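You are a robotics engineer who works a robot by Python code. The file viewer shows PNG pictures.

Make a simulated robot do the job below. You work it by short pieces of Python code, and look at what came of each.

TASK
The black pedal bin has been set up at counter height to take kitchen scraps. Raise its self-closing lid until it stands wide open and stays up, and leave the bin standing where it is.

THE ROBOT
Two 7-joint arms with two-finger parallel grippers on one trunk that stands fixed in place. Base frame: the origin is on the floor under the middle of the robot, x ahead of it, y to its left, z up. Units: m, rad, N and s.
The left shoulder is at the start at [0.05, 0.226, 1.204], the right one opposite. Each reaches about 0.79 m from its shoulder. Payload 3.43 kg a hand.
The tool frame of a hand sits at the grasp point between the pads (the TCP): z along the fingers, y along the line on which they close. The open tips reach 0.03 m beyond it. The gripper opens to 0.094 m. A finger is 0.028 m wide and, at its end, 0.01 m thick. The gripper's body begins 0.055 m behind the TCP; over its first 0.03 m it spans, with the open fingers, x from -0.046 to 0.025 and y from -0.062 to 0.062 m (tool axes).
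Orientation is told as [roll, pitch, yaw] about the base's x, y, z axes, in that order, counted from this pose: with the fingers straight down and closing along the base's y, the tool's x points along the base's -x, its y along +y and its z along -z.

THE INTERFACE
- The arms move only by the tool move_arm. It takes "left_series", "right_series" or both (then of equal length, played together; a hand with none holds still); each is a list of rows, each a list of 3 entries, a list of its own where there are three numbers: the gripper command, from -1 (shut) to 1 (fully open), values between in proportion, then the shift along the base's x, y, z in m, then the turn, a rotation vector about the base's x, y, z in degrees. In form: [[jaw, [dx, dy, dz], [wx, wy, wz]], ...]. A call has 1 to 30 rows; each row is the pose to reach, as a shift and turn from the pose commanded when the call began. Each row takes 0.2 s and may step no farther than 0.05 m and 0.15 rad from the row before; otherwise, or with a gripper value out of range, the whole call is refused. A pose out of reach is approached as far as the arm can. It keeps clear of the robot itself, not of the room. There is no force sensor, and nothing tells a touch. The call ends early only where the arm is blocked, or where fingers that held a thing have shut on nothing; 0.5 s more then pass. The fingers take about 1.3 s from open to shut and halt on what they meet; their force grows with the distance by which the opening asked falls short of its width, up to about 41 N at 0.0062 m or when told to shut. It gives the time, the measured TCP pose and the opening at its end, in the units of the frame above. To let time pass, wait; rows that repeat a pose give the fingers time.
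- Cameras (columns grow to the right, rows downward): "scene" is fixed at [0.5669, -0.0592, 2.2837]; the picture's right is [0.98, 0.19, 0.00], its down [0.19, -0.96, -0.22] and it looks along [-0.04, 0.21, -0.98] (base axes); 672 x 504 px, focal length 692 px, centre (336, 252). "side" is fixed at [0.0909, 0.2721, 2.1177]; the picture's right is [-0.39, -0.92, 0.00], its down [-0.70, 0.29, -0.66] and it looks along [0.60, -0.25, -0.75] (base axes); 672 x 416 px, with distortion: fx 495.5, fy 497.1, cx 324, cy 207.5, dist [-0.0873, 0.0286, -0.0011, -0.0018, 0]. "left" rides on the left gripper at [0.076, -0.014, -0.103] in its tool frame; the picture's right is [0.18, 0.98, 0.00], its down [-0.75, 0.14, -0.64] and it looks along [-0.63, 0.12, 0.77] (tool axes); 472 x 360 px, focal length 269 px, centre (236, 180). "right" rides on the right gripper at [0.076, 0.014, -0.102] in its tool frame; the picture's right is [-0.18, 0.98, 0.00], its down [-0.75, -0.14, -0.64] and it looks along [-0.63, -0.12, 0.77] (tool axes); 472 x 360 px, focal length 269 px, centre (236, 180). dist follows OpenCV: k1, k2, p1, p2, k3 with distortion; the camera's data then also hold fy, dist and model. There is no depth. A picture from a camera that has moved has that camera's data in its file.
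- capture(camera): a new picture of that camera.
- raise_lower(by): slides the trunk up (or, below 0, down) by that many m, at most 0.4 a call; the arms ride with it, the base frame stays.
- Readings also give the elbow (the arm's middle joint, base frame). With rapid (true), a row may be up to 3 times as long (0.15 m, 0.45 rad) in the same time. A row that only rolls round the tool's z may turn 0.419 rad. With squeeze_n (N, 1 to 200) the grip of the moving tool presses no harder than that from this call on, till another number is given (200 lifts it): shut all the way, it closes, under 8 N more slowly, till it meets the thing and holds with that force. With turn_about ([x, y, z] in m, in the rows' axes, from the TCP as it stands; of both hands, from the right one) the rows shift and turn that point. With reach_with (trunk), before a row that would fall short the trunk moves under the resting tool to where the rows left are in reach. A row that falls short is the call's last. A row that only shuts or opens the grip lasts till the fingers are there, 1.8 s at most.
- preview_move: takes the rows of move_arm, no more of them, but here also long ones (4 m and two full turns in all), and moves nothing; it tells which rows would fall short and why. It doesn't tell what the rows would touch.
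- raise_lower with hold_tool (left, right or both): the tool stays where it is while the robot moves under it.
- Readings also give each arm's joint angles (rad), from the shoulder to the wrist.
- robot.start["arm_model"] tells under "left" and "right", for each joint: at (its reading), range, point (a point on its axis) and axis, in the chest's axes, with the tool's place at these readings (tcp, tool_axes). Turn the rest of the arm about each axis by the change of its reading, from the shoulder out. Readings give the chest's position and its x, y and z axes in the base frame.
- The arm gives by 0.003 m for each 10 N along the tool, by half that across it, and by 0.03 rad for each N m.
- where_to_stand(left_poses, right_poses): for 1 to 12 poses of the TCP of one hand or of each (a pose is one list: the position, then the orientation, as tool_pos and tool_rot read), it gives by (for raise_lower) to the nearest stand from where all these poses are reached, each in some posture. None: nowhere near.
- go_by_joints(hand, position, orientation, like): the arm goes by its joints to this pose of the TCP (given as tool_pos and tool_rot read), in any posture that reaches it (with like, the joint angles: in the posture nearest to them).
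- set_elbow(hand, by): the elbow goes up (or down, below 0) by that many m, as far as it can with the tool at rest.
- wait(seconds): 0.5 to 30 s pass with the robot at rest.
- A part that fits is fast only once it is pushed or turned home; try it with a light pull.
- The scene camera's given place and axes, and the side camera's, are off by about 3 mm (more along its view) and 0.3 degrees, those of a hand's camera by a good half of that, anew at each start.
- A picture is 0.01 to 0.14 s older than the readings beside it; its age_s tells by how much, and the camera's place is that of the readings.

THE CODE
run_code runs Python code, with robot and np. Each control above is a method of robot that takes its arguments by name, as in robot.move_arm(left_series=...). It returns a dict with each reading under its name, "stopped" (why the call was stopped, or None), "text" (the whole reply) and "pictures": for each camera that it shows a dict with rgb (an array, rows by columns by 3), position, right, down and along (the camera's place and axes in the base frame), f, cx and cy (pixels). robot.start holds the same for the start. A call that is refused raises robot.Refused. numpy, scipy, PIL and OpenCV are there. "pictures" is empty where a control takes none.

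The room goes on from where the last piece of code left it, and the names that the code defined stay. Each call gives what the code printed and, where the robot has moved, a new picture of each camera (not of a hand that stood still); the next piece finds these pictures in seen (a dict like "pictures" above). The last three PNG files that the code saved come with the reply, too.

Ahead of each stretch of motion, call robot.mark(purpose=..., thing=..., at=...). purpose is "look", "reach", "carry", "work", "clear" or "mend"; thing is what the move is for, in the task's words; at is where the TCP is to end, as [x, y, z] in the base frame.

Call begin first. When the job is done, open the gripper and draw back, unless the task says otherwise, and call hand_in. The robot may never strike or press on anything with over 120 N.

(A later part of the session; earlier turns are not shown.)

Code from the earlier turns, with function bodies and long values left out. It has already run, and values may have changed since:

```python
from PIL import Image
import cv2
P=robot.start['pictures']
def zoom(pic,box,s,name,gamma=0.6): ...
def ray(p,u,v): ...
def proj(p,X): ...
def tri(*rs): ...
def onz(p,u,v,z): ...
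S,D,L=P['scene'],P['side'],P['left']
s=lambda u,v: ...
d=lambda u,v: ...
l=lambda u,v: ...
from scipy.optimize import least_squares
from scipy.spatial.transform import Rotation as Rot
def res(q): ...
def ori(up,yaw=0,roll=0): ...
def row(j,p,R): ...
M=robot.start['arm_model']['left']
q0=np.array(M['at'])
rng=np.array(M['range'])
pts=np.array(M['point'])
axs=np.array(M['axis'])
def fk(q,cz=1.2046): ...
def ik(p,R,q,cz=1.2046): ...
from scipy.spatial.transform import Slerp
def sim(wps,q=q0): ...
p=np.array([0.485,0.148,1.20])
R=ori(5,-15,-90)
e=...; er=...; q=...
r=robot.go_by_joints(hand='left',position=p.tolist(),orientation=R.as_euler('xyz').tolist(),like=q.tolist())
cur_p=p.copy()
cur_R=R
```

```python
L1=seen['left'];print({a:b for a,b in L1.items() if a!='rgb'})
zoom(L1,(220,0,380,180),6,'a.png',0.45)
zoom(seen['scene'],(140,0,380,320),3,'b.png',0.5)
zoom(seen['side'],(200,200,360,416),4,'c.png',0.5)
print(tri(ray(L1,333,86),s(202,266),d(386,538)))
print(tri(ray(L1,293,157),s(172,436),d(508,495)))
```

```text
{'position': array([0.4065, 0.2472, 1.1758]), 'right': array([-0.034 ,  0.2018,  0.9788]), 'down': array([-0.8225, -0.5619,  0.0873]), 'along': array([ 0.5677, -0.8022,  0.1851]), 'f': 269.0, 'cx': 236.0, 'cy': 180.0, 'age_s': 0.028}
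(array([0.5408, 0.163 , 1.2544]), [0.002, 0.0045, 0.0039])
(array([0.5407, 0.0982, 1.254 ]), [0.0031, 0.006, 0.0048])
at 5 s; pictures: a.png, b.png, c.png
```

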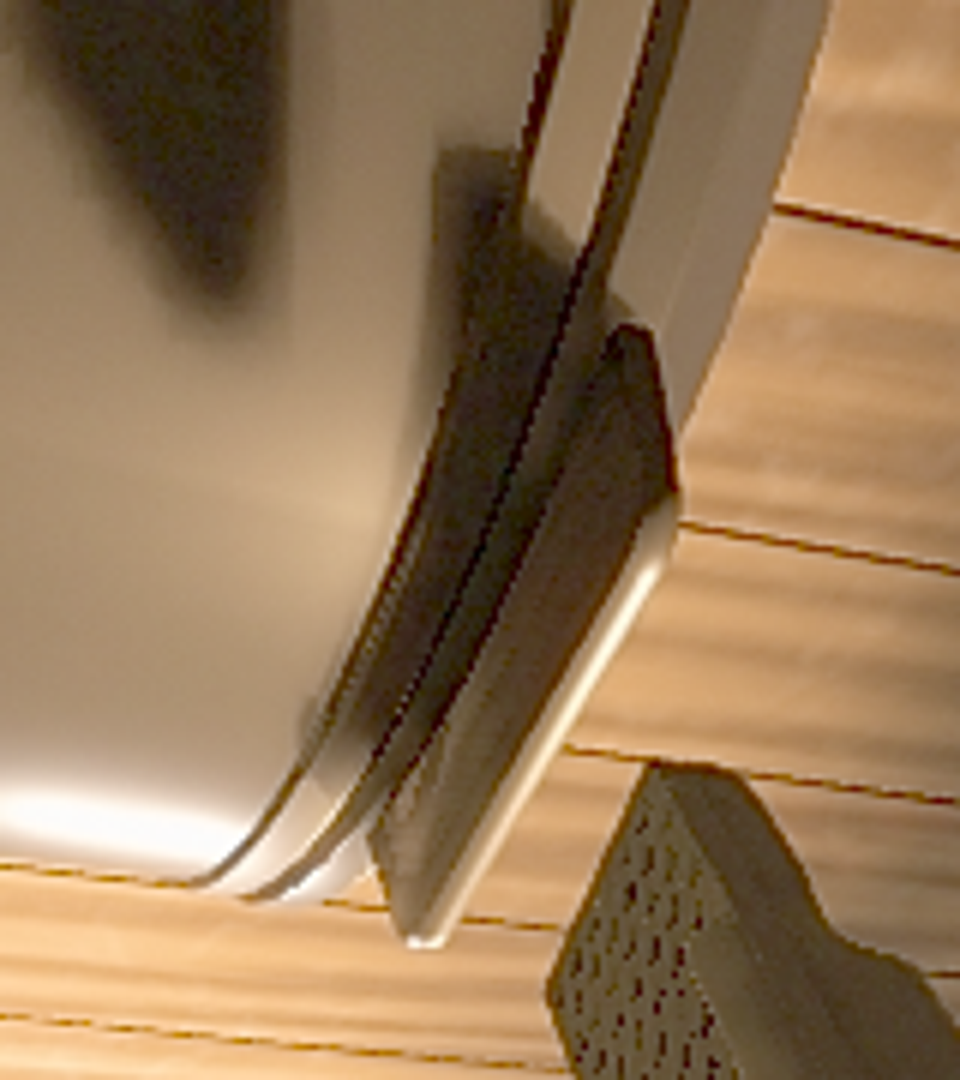

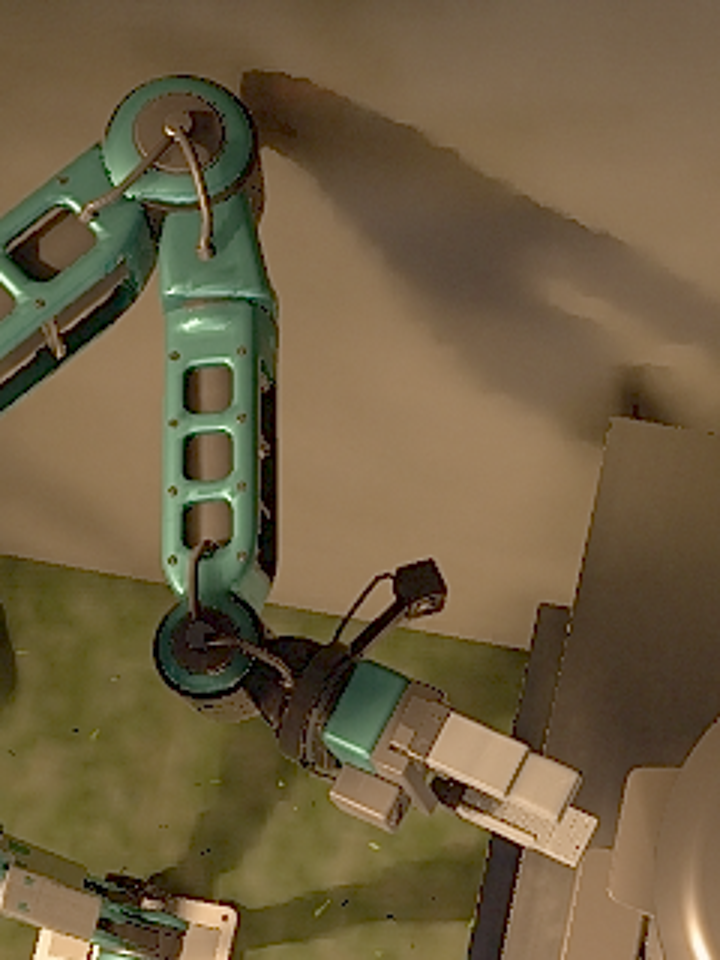

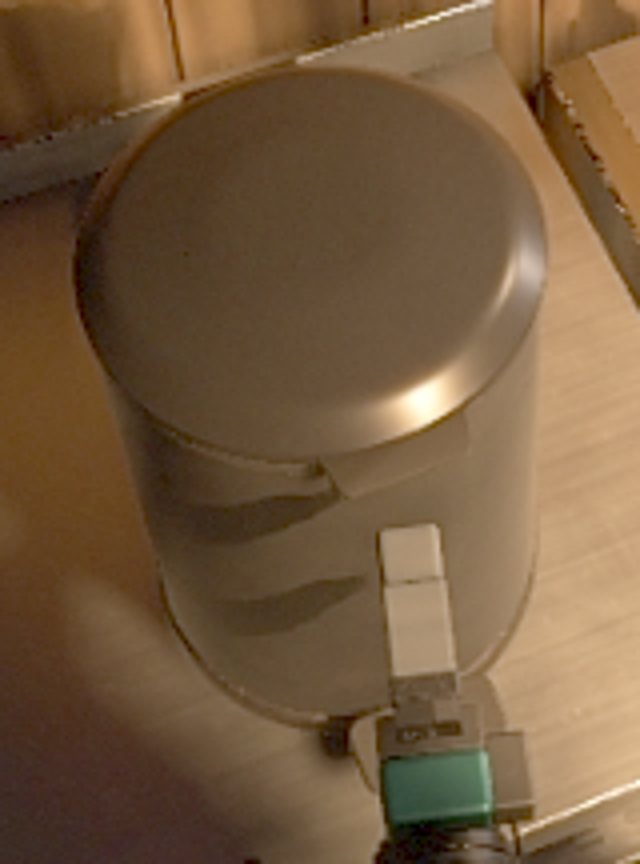

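```python
def toolpt(r,v):
    return np.array(r['left_tool_pos'])+Rot.from_euler('xyz',r['left_tool_rot']).apply(np.array(v)*[-1,1,-1])
for v in ([.014,.057,.03],[-.014,.057,.03],[.014,.057,.025],[-.014,.057,.025],[.014,-.047,.03],[-.014,-.047,.03],[.014,.047,.03],[-.014,.047,.03]):
    X=toolpt(r,v);print(v,X.round(4),((proj(S,X)[0]-[140,0])*3).round(),((proj(D,X)[0]-[200,200])*4).round(),proj(L1,X)[0].round(1))
l1=lambda u,v:ray(L1,220+u/6,v/6)
s2=lambda u,v:ray(S,140+u/3,v/3)
print('finger up L',tri(l1(740,770),s2(581,776)),'low L',tri(ray(L1,151,95),s2(598,819)),'low R',tri(ray(L1,152,141),s2(575,866)))
print('tab L',tri(l1(680,510),s2(629,771)),'tab R',tri(l1(445,940),s2(608,897)),'root L',tri(l1(650,325),s2(683,768)),'root R',tri(l1(370,845),s2(653,916)))
```

```text
[0.014, 0.057, 0.03] [0.5128 0.1566 1.259 ] [566. 768.] [375. 530.] [344.  126.9]
[-0.014, 0.057, 0.03] [0.5056 0.1296 1.2591] [541. 817.] [433. 523.] [324.1 166.8]
[0.014, 0.057, 0.025] [0.508  0.1579 1.2586] [557. 764.] [376. 540.] [346.8 131.5]
[-0.014, 0.057, 0.025] [0.5008 0.1308 1.2586] [533. 813.] [435. 533.] [326.2 171.8]
[0.014, -0.047, 0.03] [0.5213 0.1542 1.1554] [582. 815.] [383. 607.] [151.7  93.1]
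[-0.014, -0.047, 0.03] [0.5141 0.1271 1.1555] [560. 860.] [437. 600.] [152.3 140. ]
[0.014, 0.047, 0.03] [0.5136 0.1564 1.2491] [568. 773.] [375. 538.] [326.9 123.9]
[-0.014, 0.047, 0.03] [0.5065 0.1293 1.2491] [543. 822.] [434. 531.] [308.7 164.4]
finger up L (array([0.5202, 0.1516, 1.2644]), [0.0019, 0.0019]) low L (array([0.5282, 0.1515, 1.1546]), [0.0033, 0.0033]) low R (array([0.5206, 0.1237, 1.1547]), [0.0031, 0.0031])
tab L (array([0.5441, 0.1613, 1.2585]), [0.0004, 0.0004]) tab R (array([0.5448, 0.0949, 1.2603]), [0.0021, 0.0021]) root L (array([0.5702, 0.1669, 1.2594]), [0.0014, 0.0014]) root R (array([0.5677, 0.0896, 1.2551]), [0.0033, 0.0033])
at 5 s; pictures: none, as the robot has not moved
```

```python
S=dict(P['scene']);S['cx']+=5.1;S['cy']+=2.0
D=dict(P['side']);D['cx']+=1.3;D['cy']-=0.1
print('tab L',tri(l1(680,510),s2(629,771),d(386,538)),'tab R',tri(l1(445,940),s2(608,897),d(508,495)))
print('root L',tri(l1(650,325),s2(683,768)),'root R',tri(l1(370,845),s2(653,916)))
print('under L',tri(l1(650,510),s2(629,771)),'under R',tri(l1(410,940),s2(608,897)))
o=least_squares(res,[0.69,0.13,1.24,0.12]);print(o.x,np.round(o.fun,4))
print('hinge',tri(s(907,390),ray(D,215+30.2,200+22.0)),tri(s(882,578),ray(D,215+58.5,200+12.5)))
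def oncyl(rr,c,rad):
    o_,d_=rr;a=d_[:2]@d_[:2];b=2*d_[:2]@(o_[:2]-c);cc=(o_[:2]-c)@(o_[:2]-c)-rad**2
    return (o_+d_*(-b-np.sqrt(b*b-4*a*cc))/2/a).round(4)
for n,uv in dict(lidbottom=(655,130),rimtop=(622,130),bandlow=(533,130),lidshoulder=(715,130)).items(): print(n,oncyl(l1(*uv),o.x[:2],o.x[3]))
```

```text
tab L (array([0.5367, 0.1648, 1.2543]), [0.0006, 0.001, 0.0005]) tab R (array([0.5369, 0.1005, 1.2549]), [0.0011, 0.0022, 0.0019])
root L (array([0.5623, 0.1701, 1.2554]), [0.0007, 0.0007]) root R (array([0.5612, 0.0931, 1.2523]), [0.0011, 0.0011])
under L (array([0.536 , 0.1651, 1.2508]), [0.0003, 0.0003]) under R (array([0.5379, 0.099 , 1.2522]), [0.0001, 0.0001])
[0.68136383 0.13297847 1.25554725 0.1253669 ] [-0.0003 -0.0002  0.0004  0.0003  0.0007  0.0014  0.0006  0.0005 -0.0007
 -0.      0.0004  0.0001 -0.0004 -0.0005  0.0001  0.0001 -0.0003 -0.0009
 -0.0018 -0.0014 -0.0007  0.0002  0.0018 -0.001   0.0005  0.0007  0.0012
 -0.0007]
hinge (array([0.8034, 0.1662, 1.2663]), [0.001, 0.001]) (array([0.8056, 0.0971, 1.2643]), [0.001, 0.001])
lidbottom [0.5673 0.1851 1.2489]
rimtop [0.5671 0.1846 1.2457]
bandlow [0.5665 0.1832 1.237 ]
lidshoulder [0.5678 0.186  1.2548]
at 5 s; pictures: none, as the robot has not moved
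```

```python
Cc=np.array([0,0.010,-0.030])
H=np.array([0.802,0.134,1.256])
def tcp_for(C,R): return np.array(C)-R.apply(Cc)
def lidpt(th,rr,off=-0.0045,y=0.134):
    t=np.radians(th);return np.array([H[0]-rr*np.cos(t)+off*np.sin(t),y,H[2]+rr*np.sin(t)+off*np.cos(t)])
def go(poses,j=-1,**k):
    global cur_p,cur_R
    js=j if hasattr(j,'__len__') else [j]*len(poses)
    r=robot.move_arm(left_series=[row(jj,p,R) for jj,(p,R) in zip(js,poses)],**k)
    cur_p=np.array(poses[-1][0]);cur_R=poses[-1][1]
    print(r['stopped']);print(r['text']);print('aim',cur_p.round(4));return r
R1=ori(8,-10,-90);p1=tcp_for([0.5485,0.134,1.238],R1)
sl=Slerp([0,1],Rot.concatenate([cur_R,R1]))
tx=[.05,.12,.22,.35,.5,.66,.82,.94,1];tz=[0,0,.03,.1,.22,.4,.62,.84,1]
poses=[(cur_p+(p1-cur_p)*np.array([a,a,b]),sl(a)) for a,b in zip(tx,tz)]
arc=[(tcp_for(lidpt(th,rr),ori(up,yw,-90)),ori(up,yw,-90)) for th,rr,up,yw in[(0,.2535,8,-10),(20,.253,10,-9),(45,.253,13,-8),(70,.22,15,-7),(85,.2,15,-7),(92,.18,13,-7),(100,.14,12,-7),(108,.11,10,-7)]]
pv=robot.preview_move(left_series=[row(-1,*w) for w in poses+arc]);print(pv['text'])
short=pv.get('left hand would fall short');print(short)
pv=robot.preview_move(left_series=[row(-1,*w) for w in poses+arc[:4]]);print(pv['text'])
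if 'would fall short: row' not in pv['text']:
    robot.mark(purpose='reach',thing='lid of the black pedal bin',at=p1.tolist())
    r=go(poses)
```

```text
every row is in reach
None
every row is in reach
None
time: 6.8
left_tool_pos: [0.5209, 0.1388, 1.223]
left_tool_rot: [1.705, -0.001, -1.744]
left_finger_gap: 0.0
left_joint angles: [1.492, 0.911, -1.496, 2.264, -0.159, -1.176, 0.012]
left_elbow: [0.2521, 0.4541, 1.1854]
right_tool_pos: [0.3814, -0.2256, 1.2911]
right_tool_rot: [0.001, 0.001, 0.001]
right_finger_gap: 0.0941
right_joint angles: [2.271, 0.812, -1.566, 1.656, -1.007, 2.018, -2.164]
right_elbow: [0.2187, -0.4296, 1.3436]
left joints allow a turn about the tool's z of: [3.84, -4.712]
trunk travel left (down, up): [-0.232, 0.035]
chest position: [0.0002, -0.0, 1.2008]
chest axes: [[1.0, 0.0, -0.0002], [0.0, 1.0, 0.0001], [0.0002, -0.0001, 1.0]]
aim [0.5206 0.1389 1.2239]
at 7 s; pictures: scene, left, side
```

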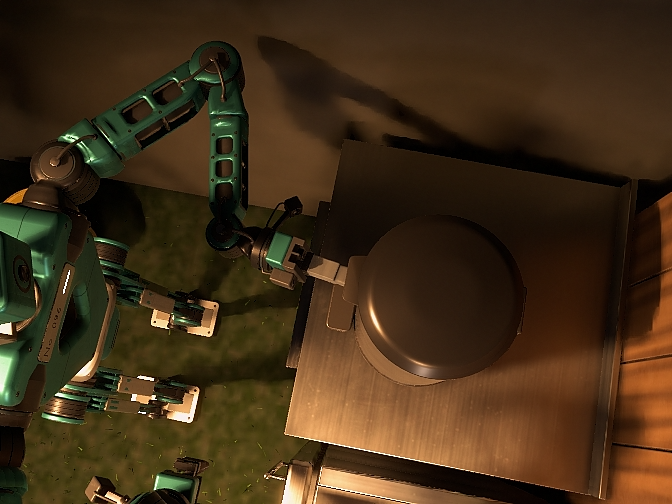

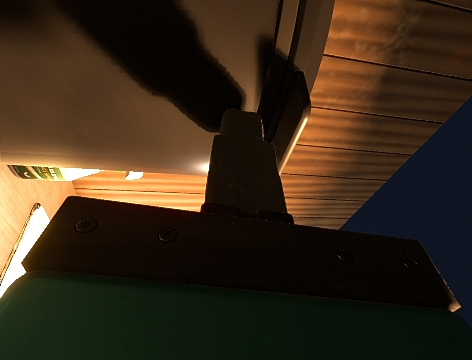

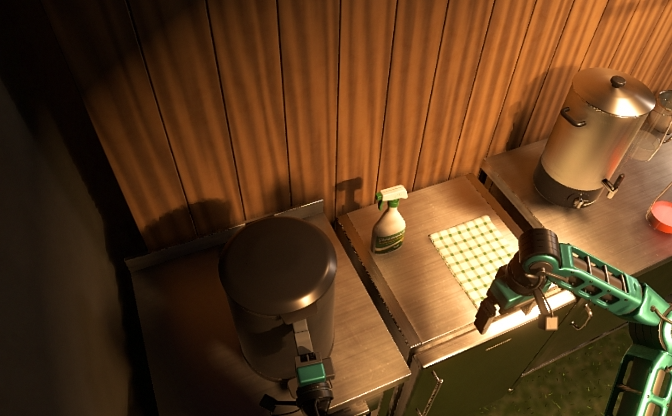

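```python
L2=seen['left']
print('check tab', proj(L2,[[0.5367,0.1648,1.2543],[0.5369,0.1005,1.2549],[0.5623,0.1701,1.2554]]).round(1))
def pose_at(th,rr,off=-0.0045):
    up=np.interp(th,[0,45,70,85,100,110],[8,13,15,15,12,10]);yw=np.interp(th,[0,45,70],[-10,-6,-4])
    R=ori(up,yw,-90);return tcp_for(lidpt(th,rr,off),R),R
ths=[-2,0,2,5,9,13,17,21,25,29,33,37,41,44,46]
poses=[pose_at(t,np.interp(t,[0,10],[.2535,.2525])) for t in ths]
robot.mark(purpose='work',thing='lid of the black pedal bin',at=poses[-1][0].tolist())
r=go(poses)
c=robot.capture(camera='left')['pictures']['left'];zoom(c,(140,0,360,220),4,'a.png',0.45)
c=robot.capture(camera='side')['pictures']['side'];zoom(c,(180,130,380,416),3,'b.png',0.5)
```

```text
check tab [[307.6 109.7]
 [268.4 191.5]
 [300.5  71. ]]
None
time: 10.2
left_tool_pos: [0.5957, 0.1362, 1.4169]
left_tool_rot: [1.793, 0.003, -1.682]
left_finger_gap: 0.0
left_joint angles: [1.836, 0.689, -1.342, 1.785, 0.239, -1.021, -0.262]
left_elbow: [0.2873, 0.4023, 1.2744]
right_tool_pos: [0.3814, -0.2253, 1.2913]
right_tool_rot: [0.001, 0.001, 0.001]
right_finger_gap: 0.0941
right_joint angles: [2.265, 0.817, -1.567, 1.667, -1.011, 2.011, -2.162]
right_elbow: [0.22, -0.4314, 1.3473]
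left joints allow a turn about the tool's z of: [3.665, -4.363]
trunk travel left (down, up): [-0.232, 0.035]
chest position: [-0.0009, 0.0002, 1.2046]
chest axes: [[1.0, 0.0, -0.0002], [0.0, 1.0, 0.0], [0.0002, 0.0, 1.0]]
aim [0.5965 0.1368 1.418 ]
at 10 s; pictures: scene, left, side, a.png, b.png
```

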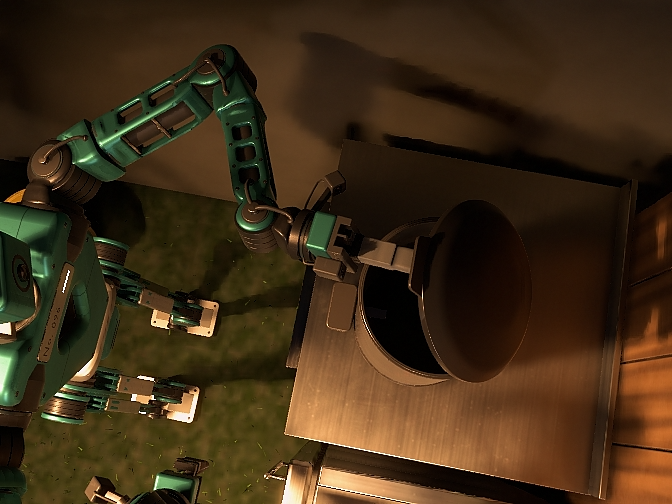

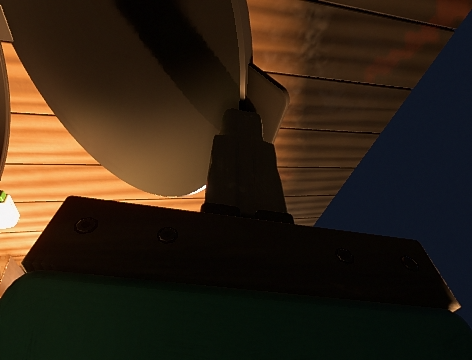

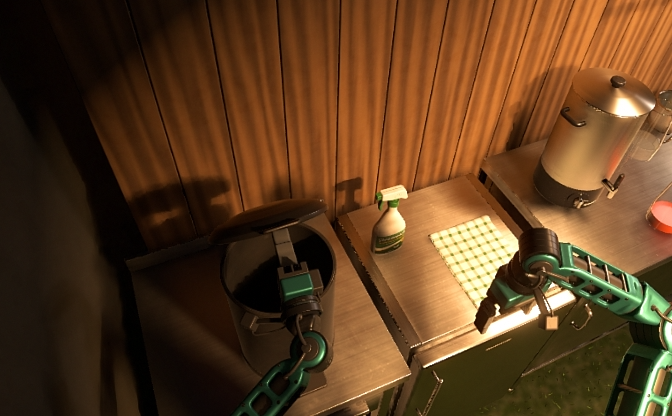

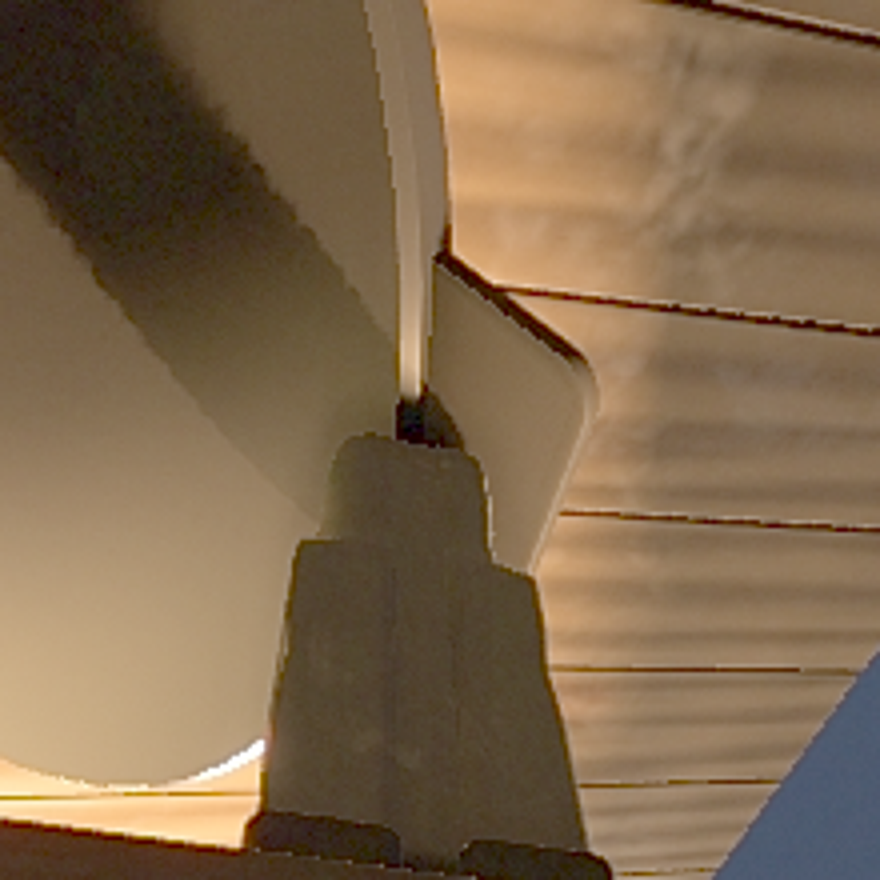

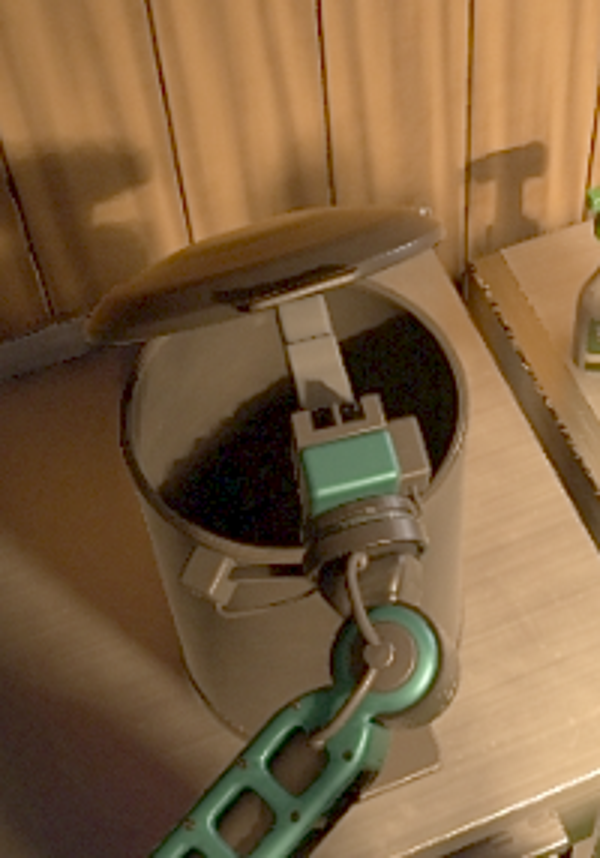

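```python
L3=seen['left']
def lid_xf(X,th):
    X=np.atleast_2d(X);return Rot.from_euler('y',th,degrees=True).apply(X-H)+H
a=np.linspace(0,2*np.pi,72)
rim=np.stack([0.6814+0.1254*np.cos(a),0.133+0.1254*np.sin(a),np.full_like(a,1.249)],1)
tab=np.array([[0.5623,0.1701,1.2545],[0.5367,0.1648,1.2543],[0.5369,0.1005,1.2549],[0.5612,0.0931,1.2545]])
def overlay(pic,cam,box,sc,th,name):
    im=((pic['rgb']/255.)**0.5*255).astype(np.uint8)
    im=np.array(Image.fromarray(im).crop(box).resize(((box[2]-box[0])*sc,(box[3]-box[1])*sc),Image.BICUBIC))
    for X,col in((lid_xf(rim,th),(0,255,0)),(lid_xf(tab,th),(255,0,0)),(rim-[0,0,.003],(0,200,255))):
        for u in (proj(cam,X)-box[:2])*sc: cv2.circle(im,(int(u[0]),int(u[1])),2,col,-1)
    Image.fromarray(im).save(name)
overlay(L3,L3,(0,0,360,240),3,46,'a.png');overlay(seen['scene'],S,(310,170,570,400),4,46,'b.png');overlay(seen['side'],D,(190,170,360,340),5,46,'c.png')
```

```text
at 10 s; pictures: a.png, b.png, c.png
```

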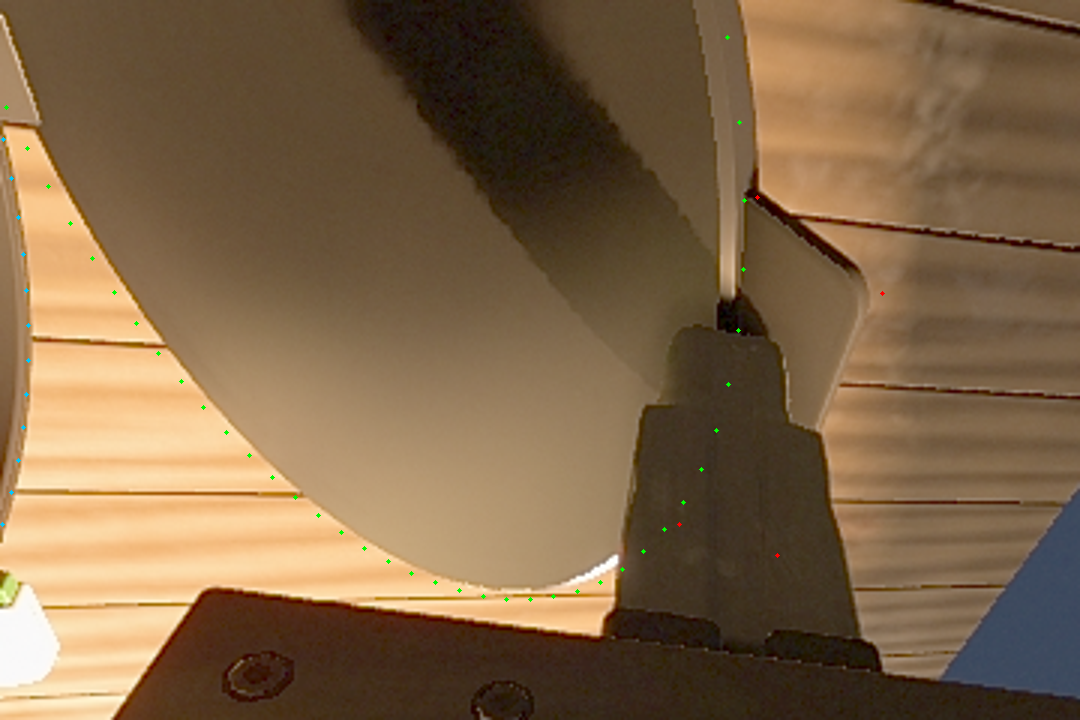

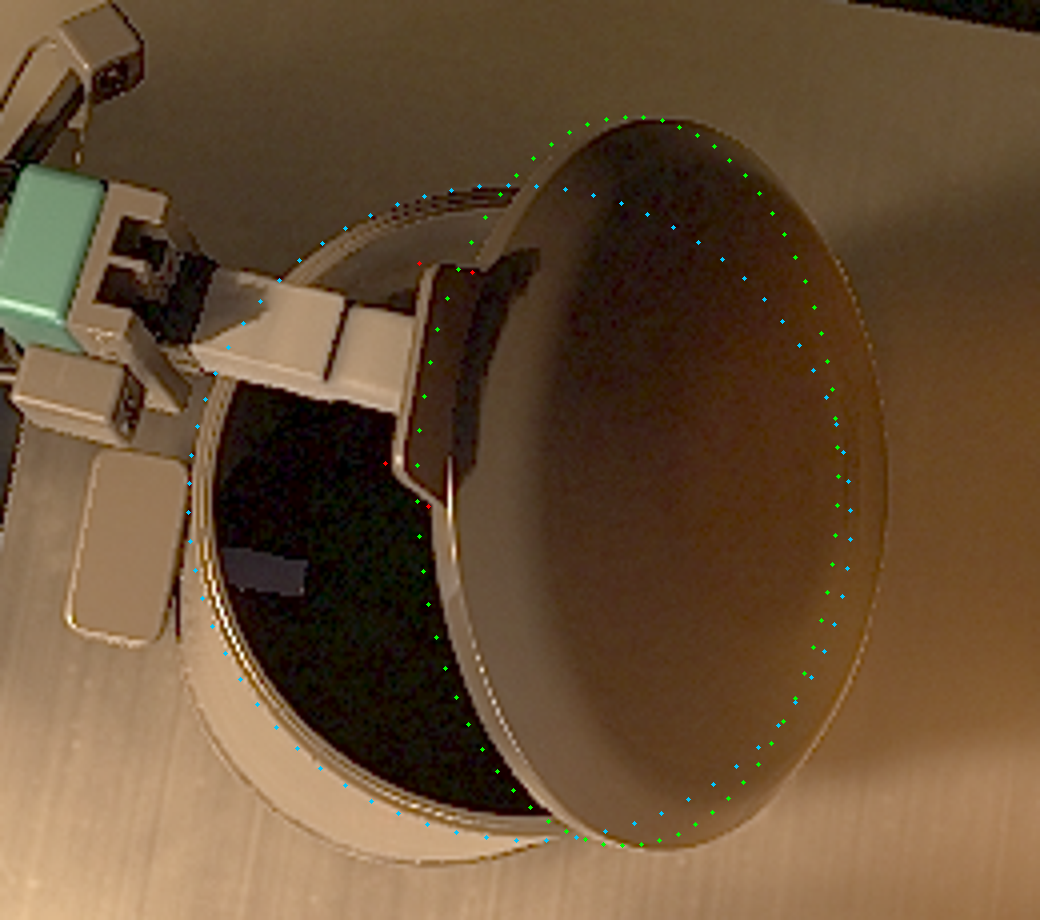

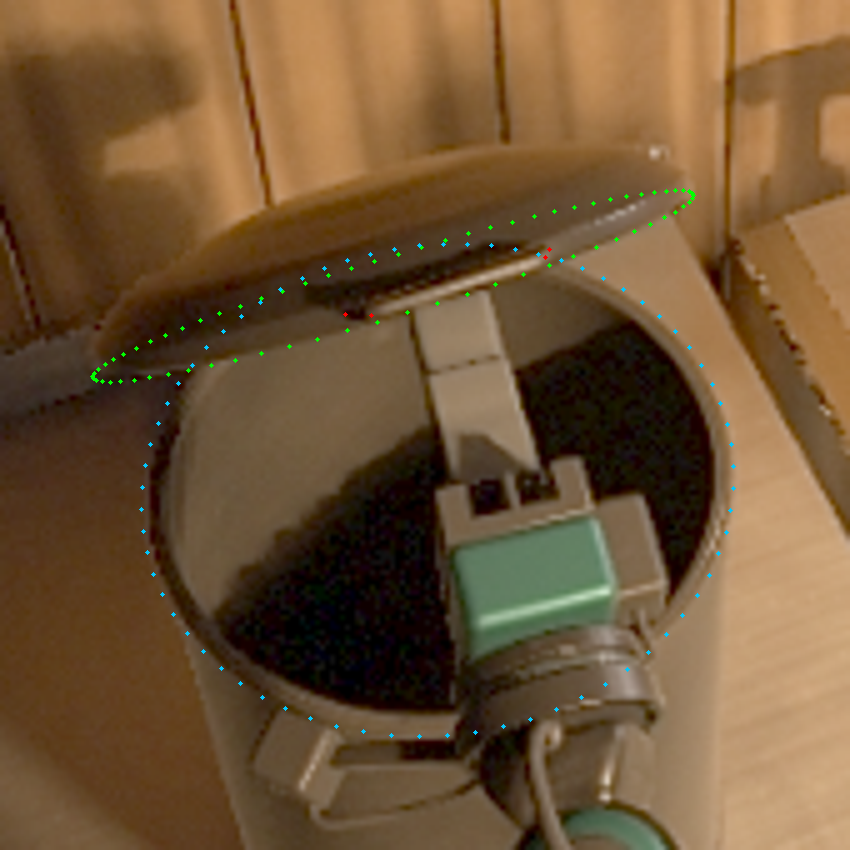

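```python
H=np.array([0.805,0.134,1.253])
ths=[47.5,51,54.5,58,61.5,65,68.5,72,75,77.5,79.5,81]
poses=[pose_at(t,np.interp(t,[45.3,66,81],[.2567,.234,.225]),np.interp(t,[45.3,55],[-.0015,-.004])) for t in ths]
pv=robot.preview_move(left_series=[row(-1,*w) for w in poses]);print(pv['text'])
robot.mark(purpose='work',thing='lid of the black pedal bin',at=poses[-1][0].tolist())
r=go(poses)
def look(th):
    c={k:robot.capture(camera=k)['pictures'][k] for k in('left','scene','side')}
    overlay(c['left'],c['left'],(0,0,360,240),3,th,'a.png');overlay(c['scene'],S,(310,170,640,410),3,th,'b.png');overlay(c['side'],D,(160,70,380,410),3,th,'c.png');return c
c=look(81)
```

```text
every row is in reach
None
time: 12.8
left_tool_pos: [0.7403, 0.1358, 1.4579]
left_tool_rot: [1.83, 0.004, -1.643]
left_finger_gap: 0.0
left_joint angles: [1.862, 0.316, -1.367, 0.941, 0.197, -0.576, -0.34]
left_elbow: [0.333, 0.2997, 1.292]
right_tool_pos: [0.3814, -0.2255, 1.2912]
right_tool_rot: [0.001, 0.001, 0.001]
right_finger_gap: 0.0941
right_joint angles: [2.265, 0.817, -1.567, 1.665, -1.011, 2.011, -2.162]
right_elbow: [0.22, -0.4314, 1.3473]
left joints allow a turn about the tool's z of: [3.665, -4.887]
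trunk travel left (down, up): [-0.232, 0.035]
chest position: [-0.001, 0.0001, 1.2045]
chest axes: [[1.0, 0.0, -0.0001], [0.0, 1.0, 0.0001], [0.0001, -0.0001, 1.0]]
aim [0.7395 0.1358 1.4572]
at 13 s; pictures: scene, left, side, a.png, b.png, c.png
```

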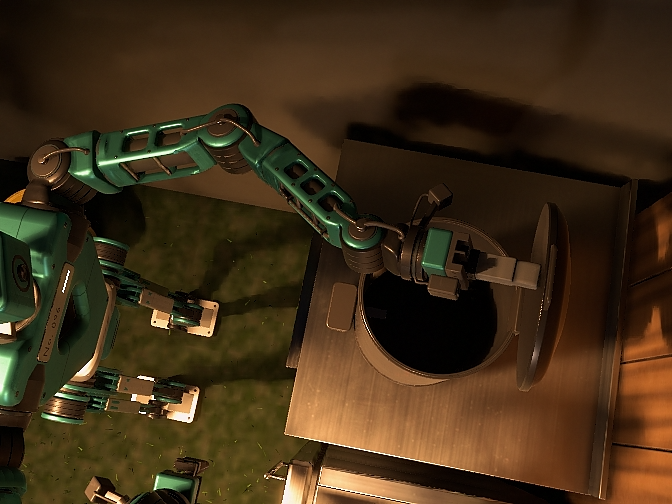

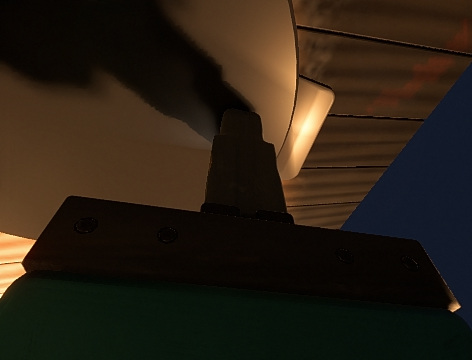

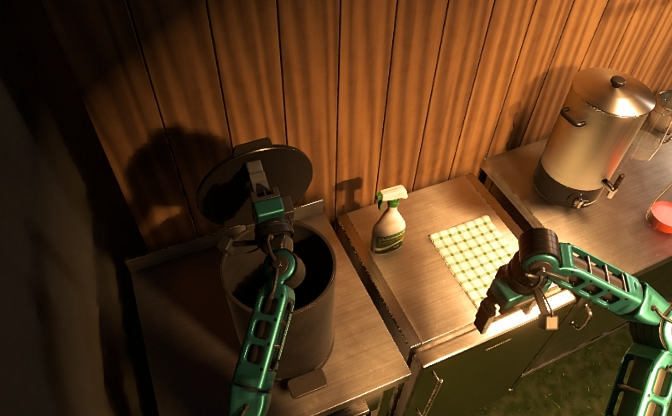

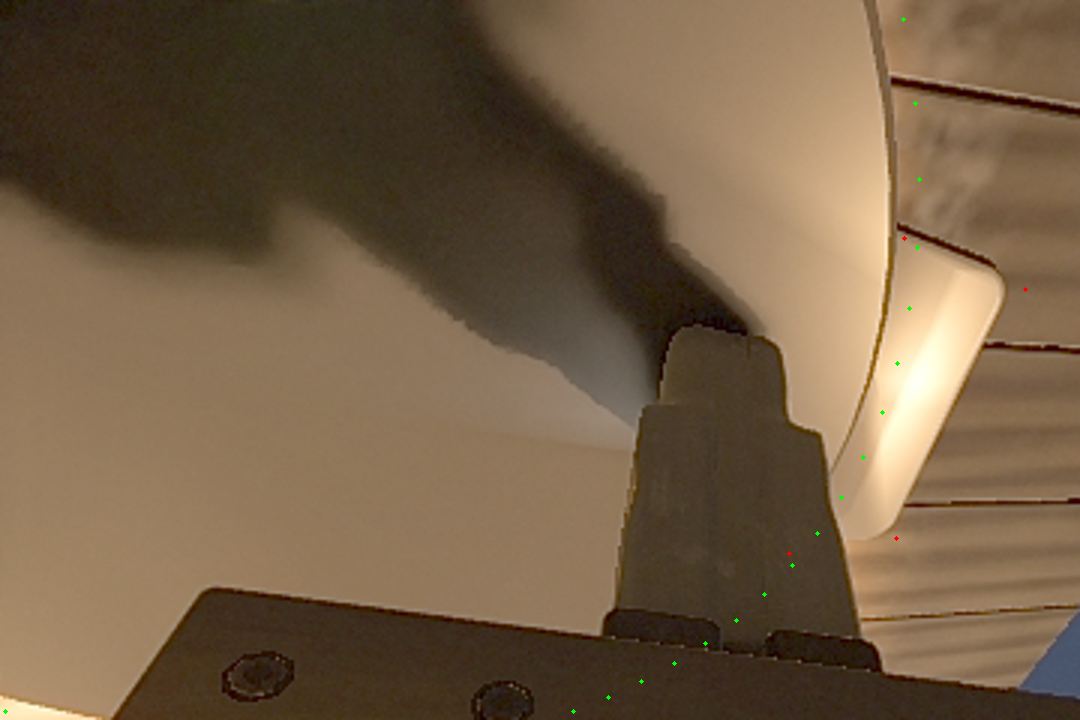

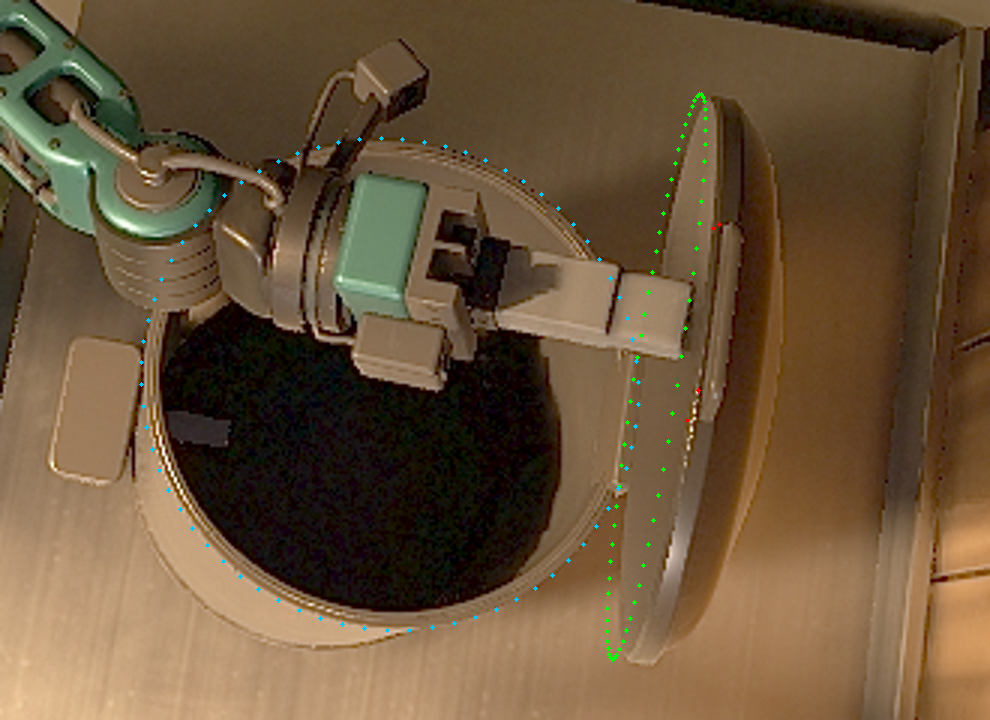

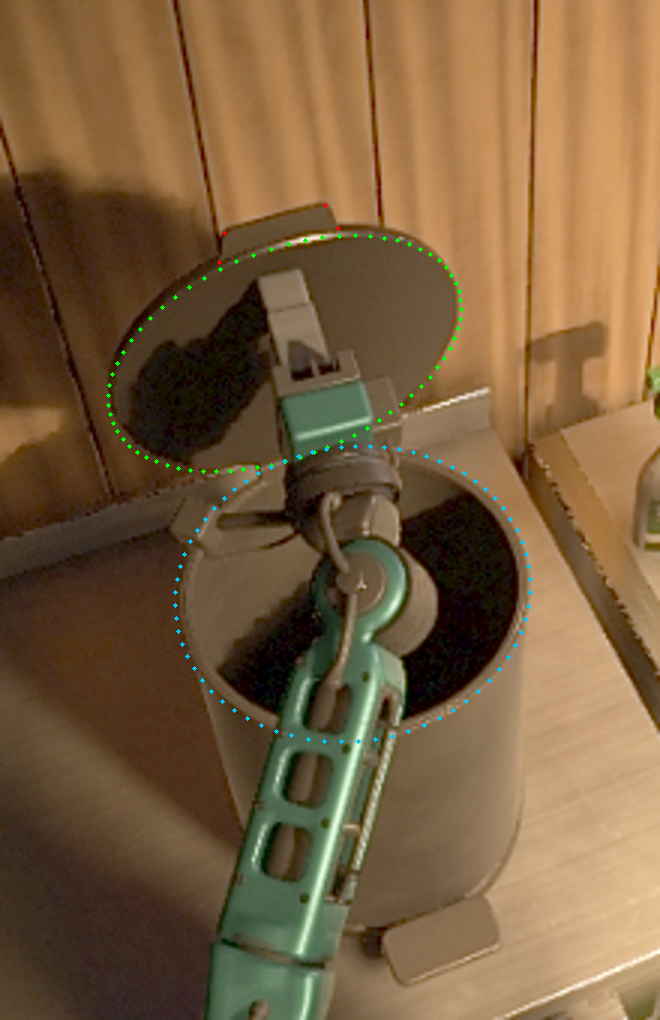

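```python
ref=c['scene']['rgb'].copy()
def binshift(pic):
    out=[]
    for (x0,y0,x1,y1) in((322,278,362,338),(362,330,470,392)):
        A=cv2.cvtColor(ref,cv2.COLOR_RGB2GRAY).astype(np.float32)[y0:y1,x0:x1];B=cv2.cvtColor(pic['rgb'],cv2.COLOR_RGB2GRAY).astype(np.float32)[y0:y1,x0:x1]
        w=np.eye(2,3,dtype=np.float32);cc,w=cv2.findTransformECC(A,B,w,cv2.MOTION_TRANSLATION);out.append(w[:,2].round(2))
    return out
poses=[pose_at(t,np.interp(t,[81,88],[.225,.212]),-.004) for t in(82.3,83.8,85.3,86.6,87.5)]
pv=robot.preview_move(left_series=[row(-1,*w) for w in poses]);print(pv['text'])
robot.mark(purpose='work',thing='lid of the black pedal bin',at=poses[-1][0].tolist())
r=go(poses)
c=look(89);print(binshift(c['scene']))
```

```text
every row is in reach
None
time: 14.1
left_tool_pos: [0.7648, 0.1368, 1.448]
left_tool_rot: [1.822, 0.002, -1.642]
left_finger_gap: 0.0
left_joint angles: [1.854, 0.22, -1.368, 0.733, 0.195, -0.464, -0.353]
left_elbow: [0.3373, 0.2733, 1.2935]
right_tool_pos: [0.3812, -0.2254, 1.2913]
right_tool_rot: [0.001, 0.001, 0.001]
right_finger_gap: 0.0941
right_joint angles: [2.265, 0.817, -1.567, 1.665, -1.011, 2.011, -2.162]
right_elbow: [0.22, -0.4314, 1.3473]
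left joints allow a turn about the tool's z of: [3.665, -5.061]
trunk travel left (down, up): [-0.232, 0.035]
chest position: [-0.0011, 0.0002, 1.2045]
chest axes: [[1.0, 0.0, 0.0], [0.0, 1.0, 0.0], [0.0, 0.0, 1.0]]
aim [0.7652 0.1359 1.4484]
[array([0.02, 0.  ], dtype=float32), array([0., 0.], dtype=float32)]
at 14 s; pictures: scene, left, side, a.png, b.png, c.png
```

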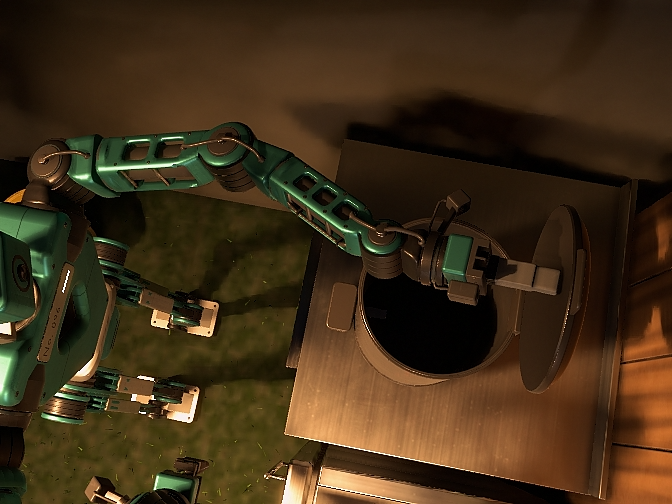

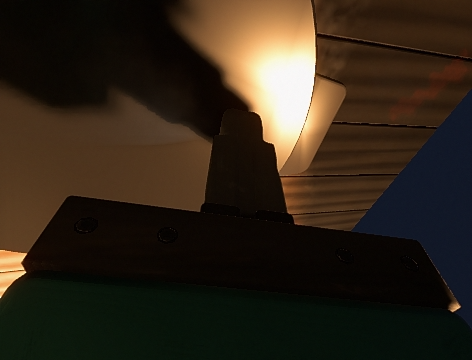

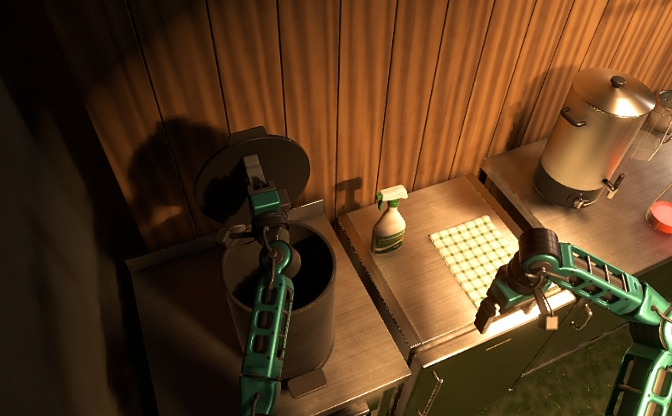

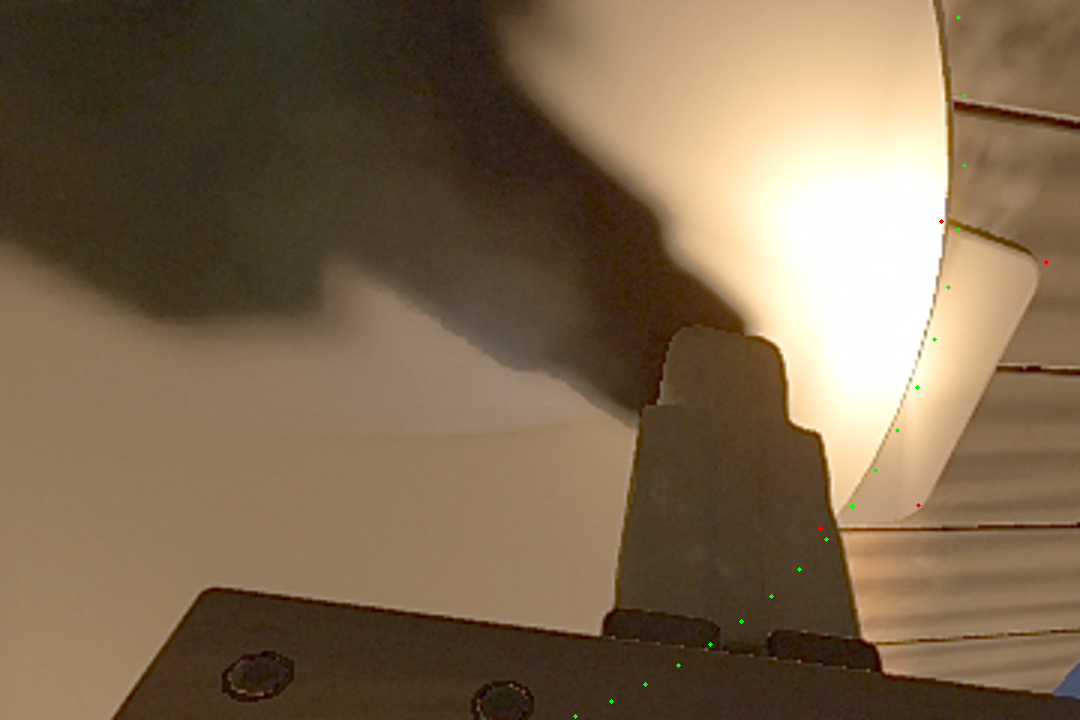

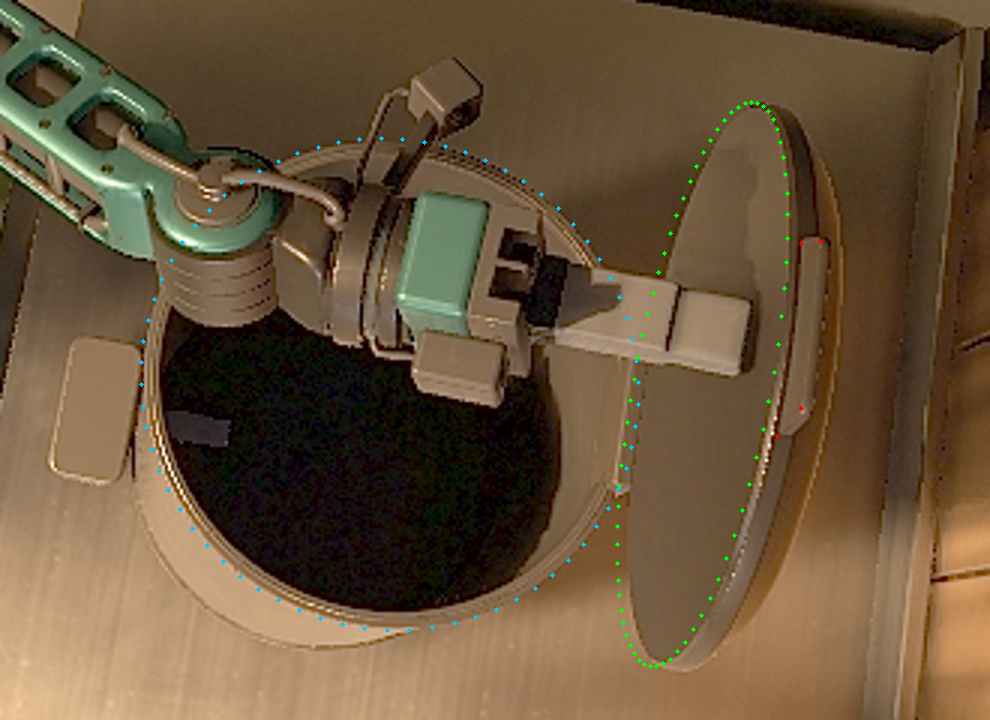

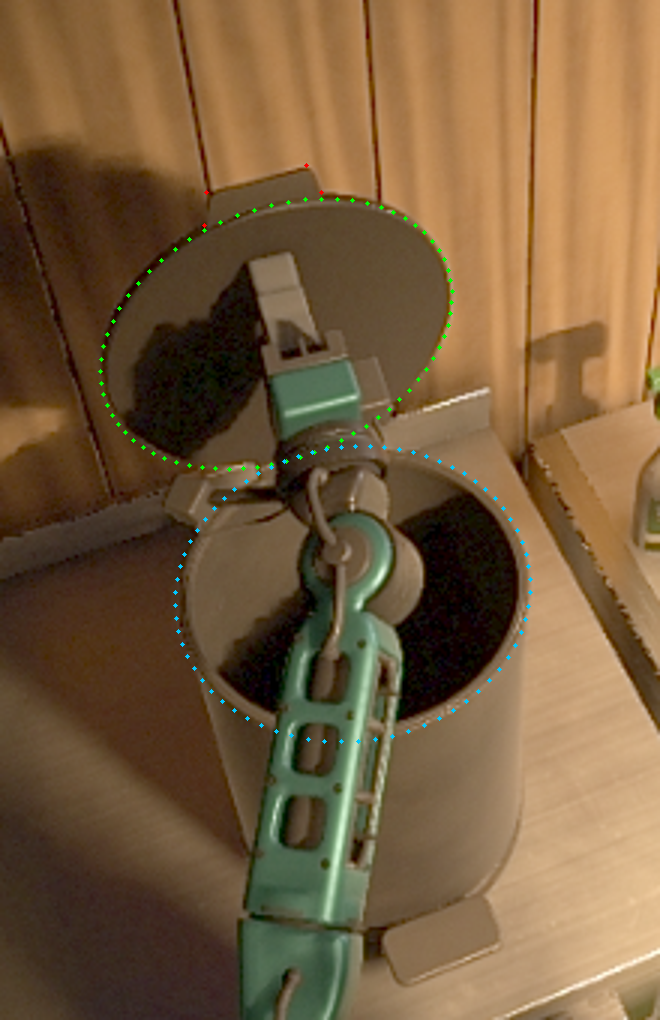

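```python
poses=[pose_at(t,np.interp(t,[87.5,93.5],[.213,.188]),-.004) for t in(88.6,89.9,91.3,92.6,93.5)]
pv=robot.preview_move(left_series=[row(-1,*w) for w in poses]);print(pv['text'])
robot.mark(purpose='work',thing='lid of the black pedal bin',at=poses[-1][0].tolist())
r=go(poses)
c=look(95);print(binshift(c['scene']))
```

```text
every row is in reach
None
time: 15.5
left_tool_pos: [0.7837, 0.1351, 1.4264]
left_tool_rot: [1.81, 0.001, -1.646]
left_finger_gap: 0.0
left_joint angles: [1.819, 0.157, -1.358, 0.599, 0.152, -0.382, -0.328]
left_elbow: [0.344, 0.255, 1.2808]
right_tool_pos: [0.3798, -0.2252, 1.2921]
right_tool_rot: [0.001, -0.001, 0.001]
right_finger_gap: 0.0941
right_joint angles: [2.265, 0.817, -1.567, 1.665, -1.011, 2.011, -2.162]
right_elbow: [0.22, -0.4314, 1.3473]
left joints allow a turn about the tool's z of: [3.665, -5.585]
trunk travel left (down, up): [-0.232, 0.035]
chest position: [-0.0, 0.0009, 1.2047]
chest axes: [[1.0, 0.0, 0.0009], [0.0, 1.0, 0.0001], [-0.0009, -0.0001, 1.0]]
aim [0.7857 0.1359 1.4243]
[array([0.01, 0.01], dtype=float32), array([ 0.02, -0.  ], dtype=float32)]
at 15 s; pictures: scene, left, side, a.png, b.png, c.png
```

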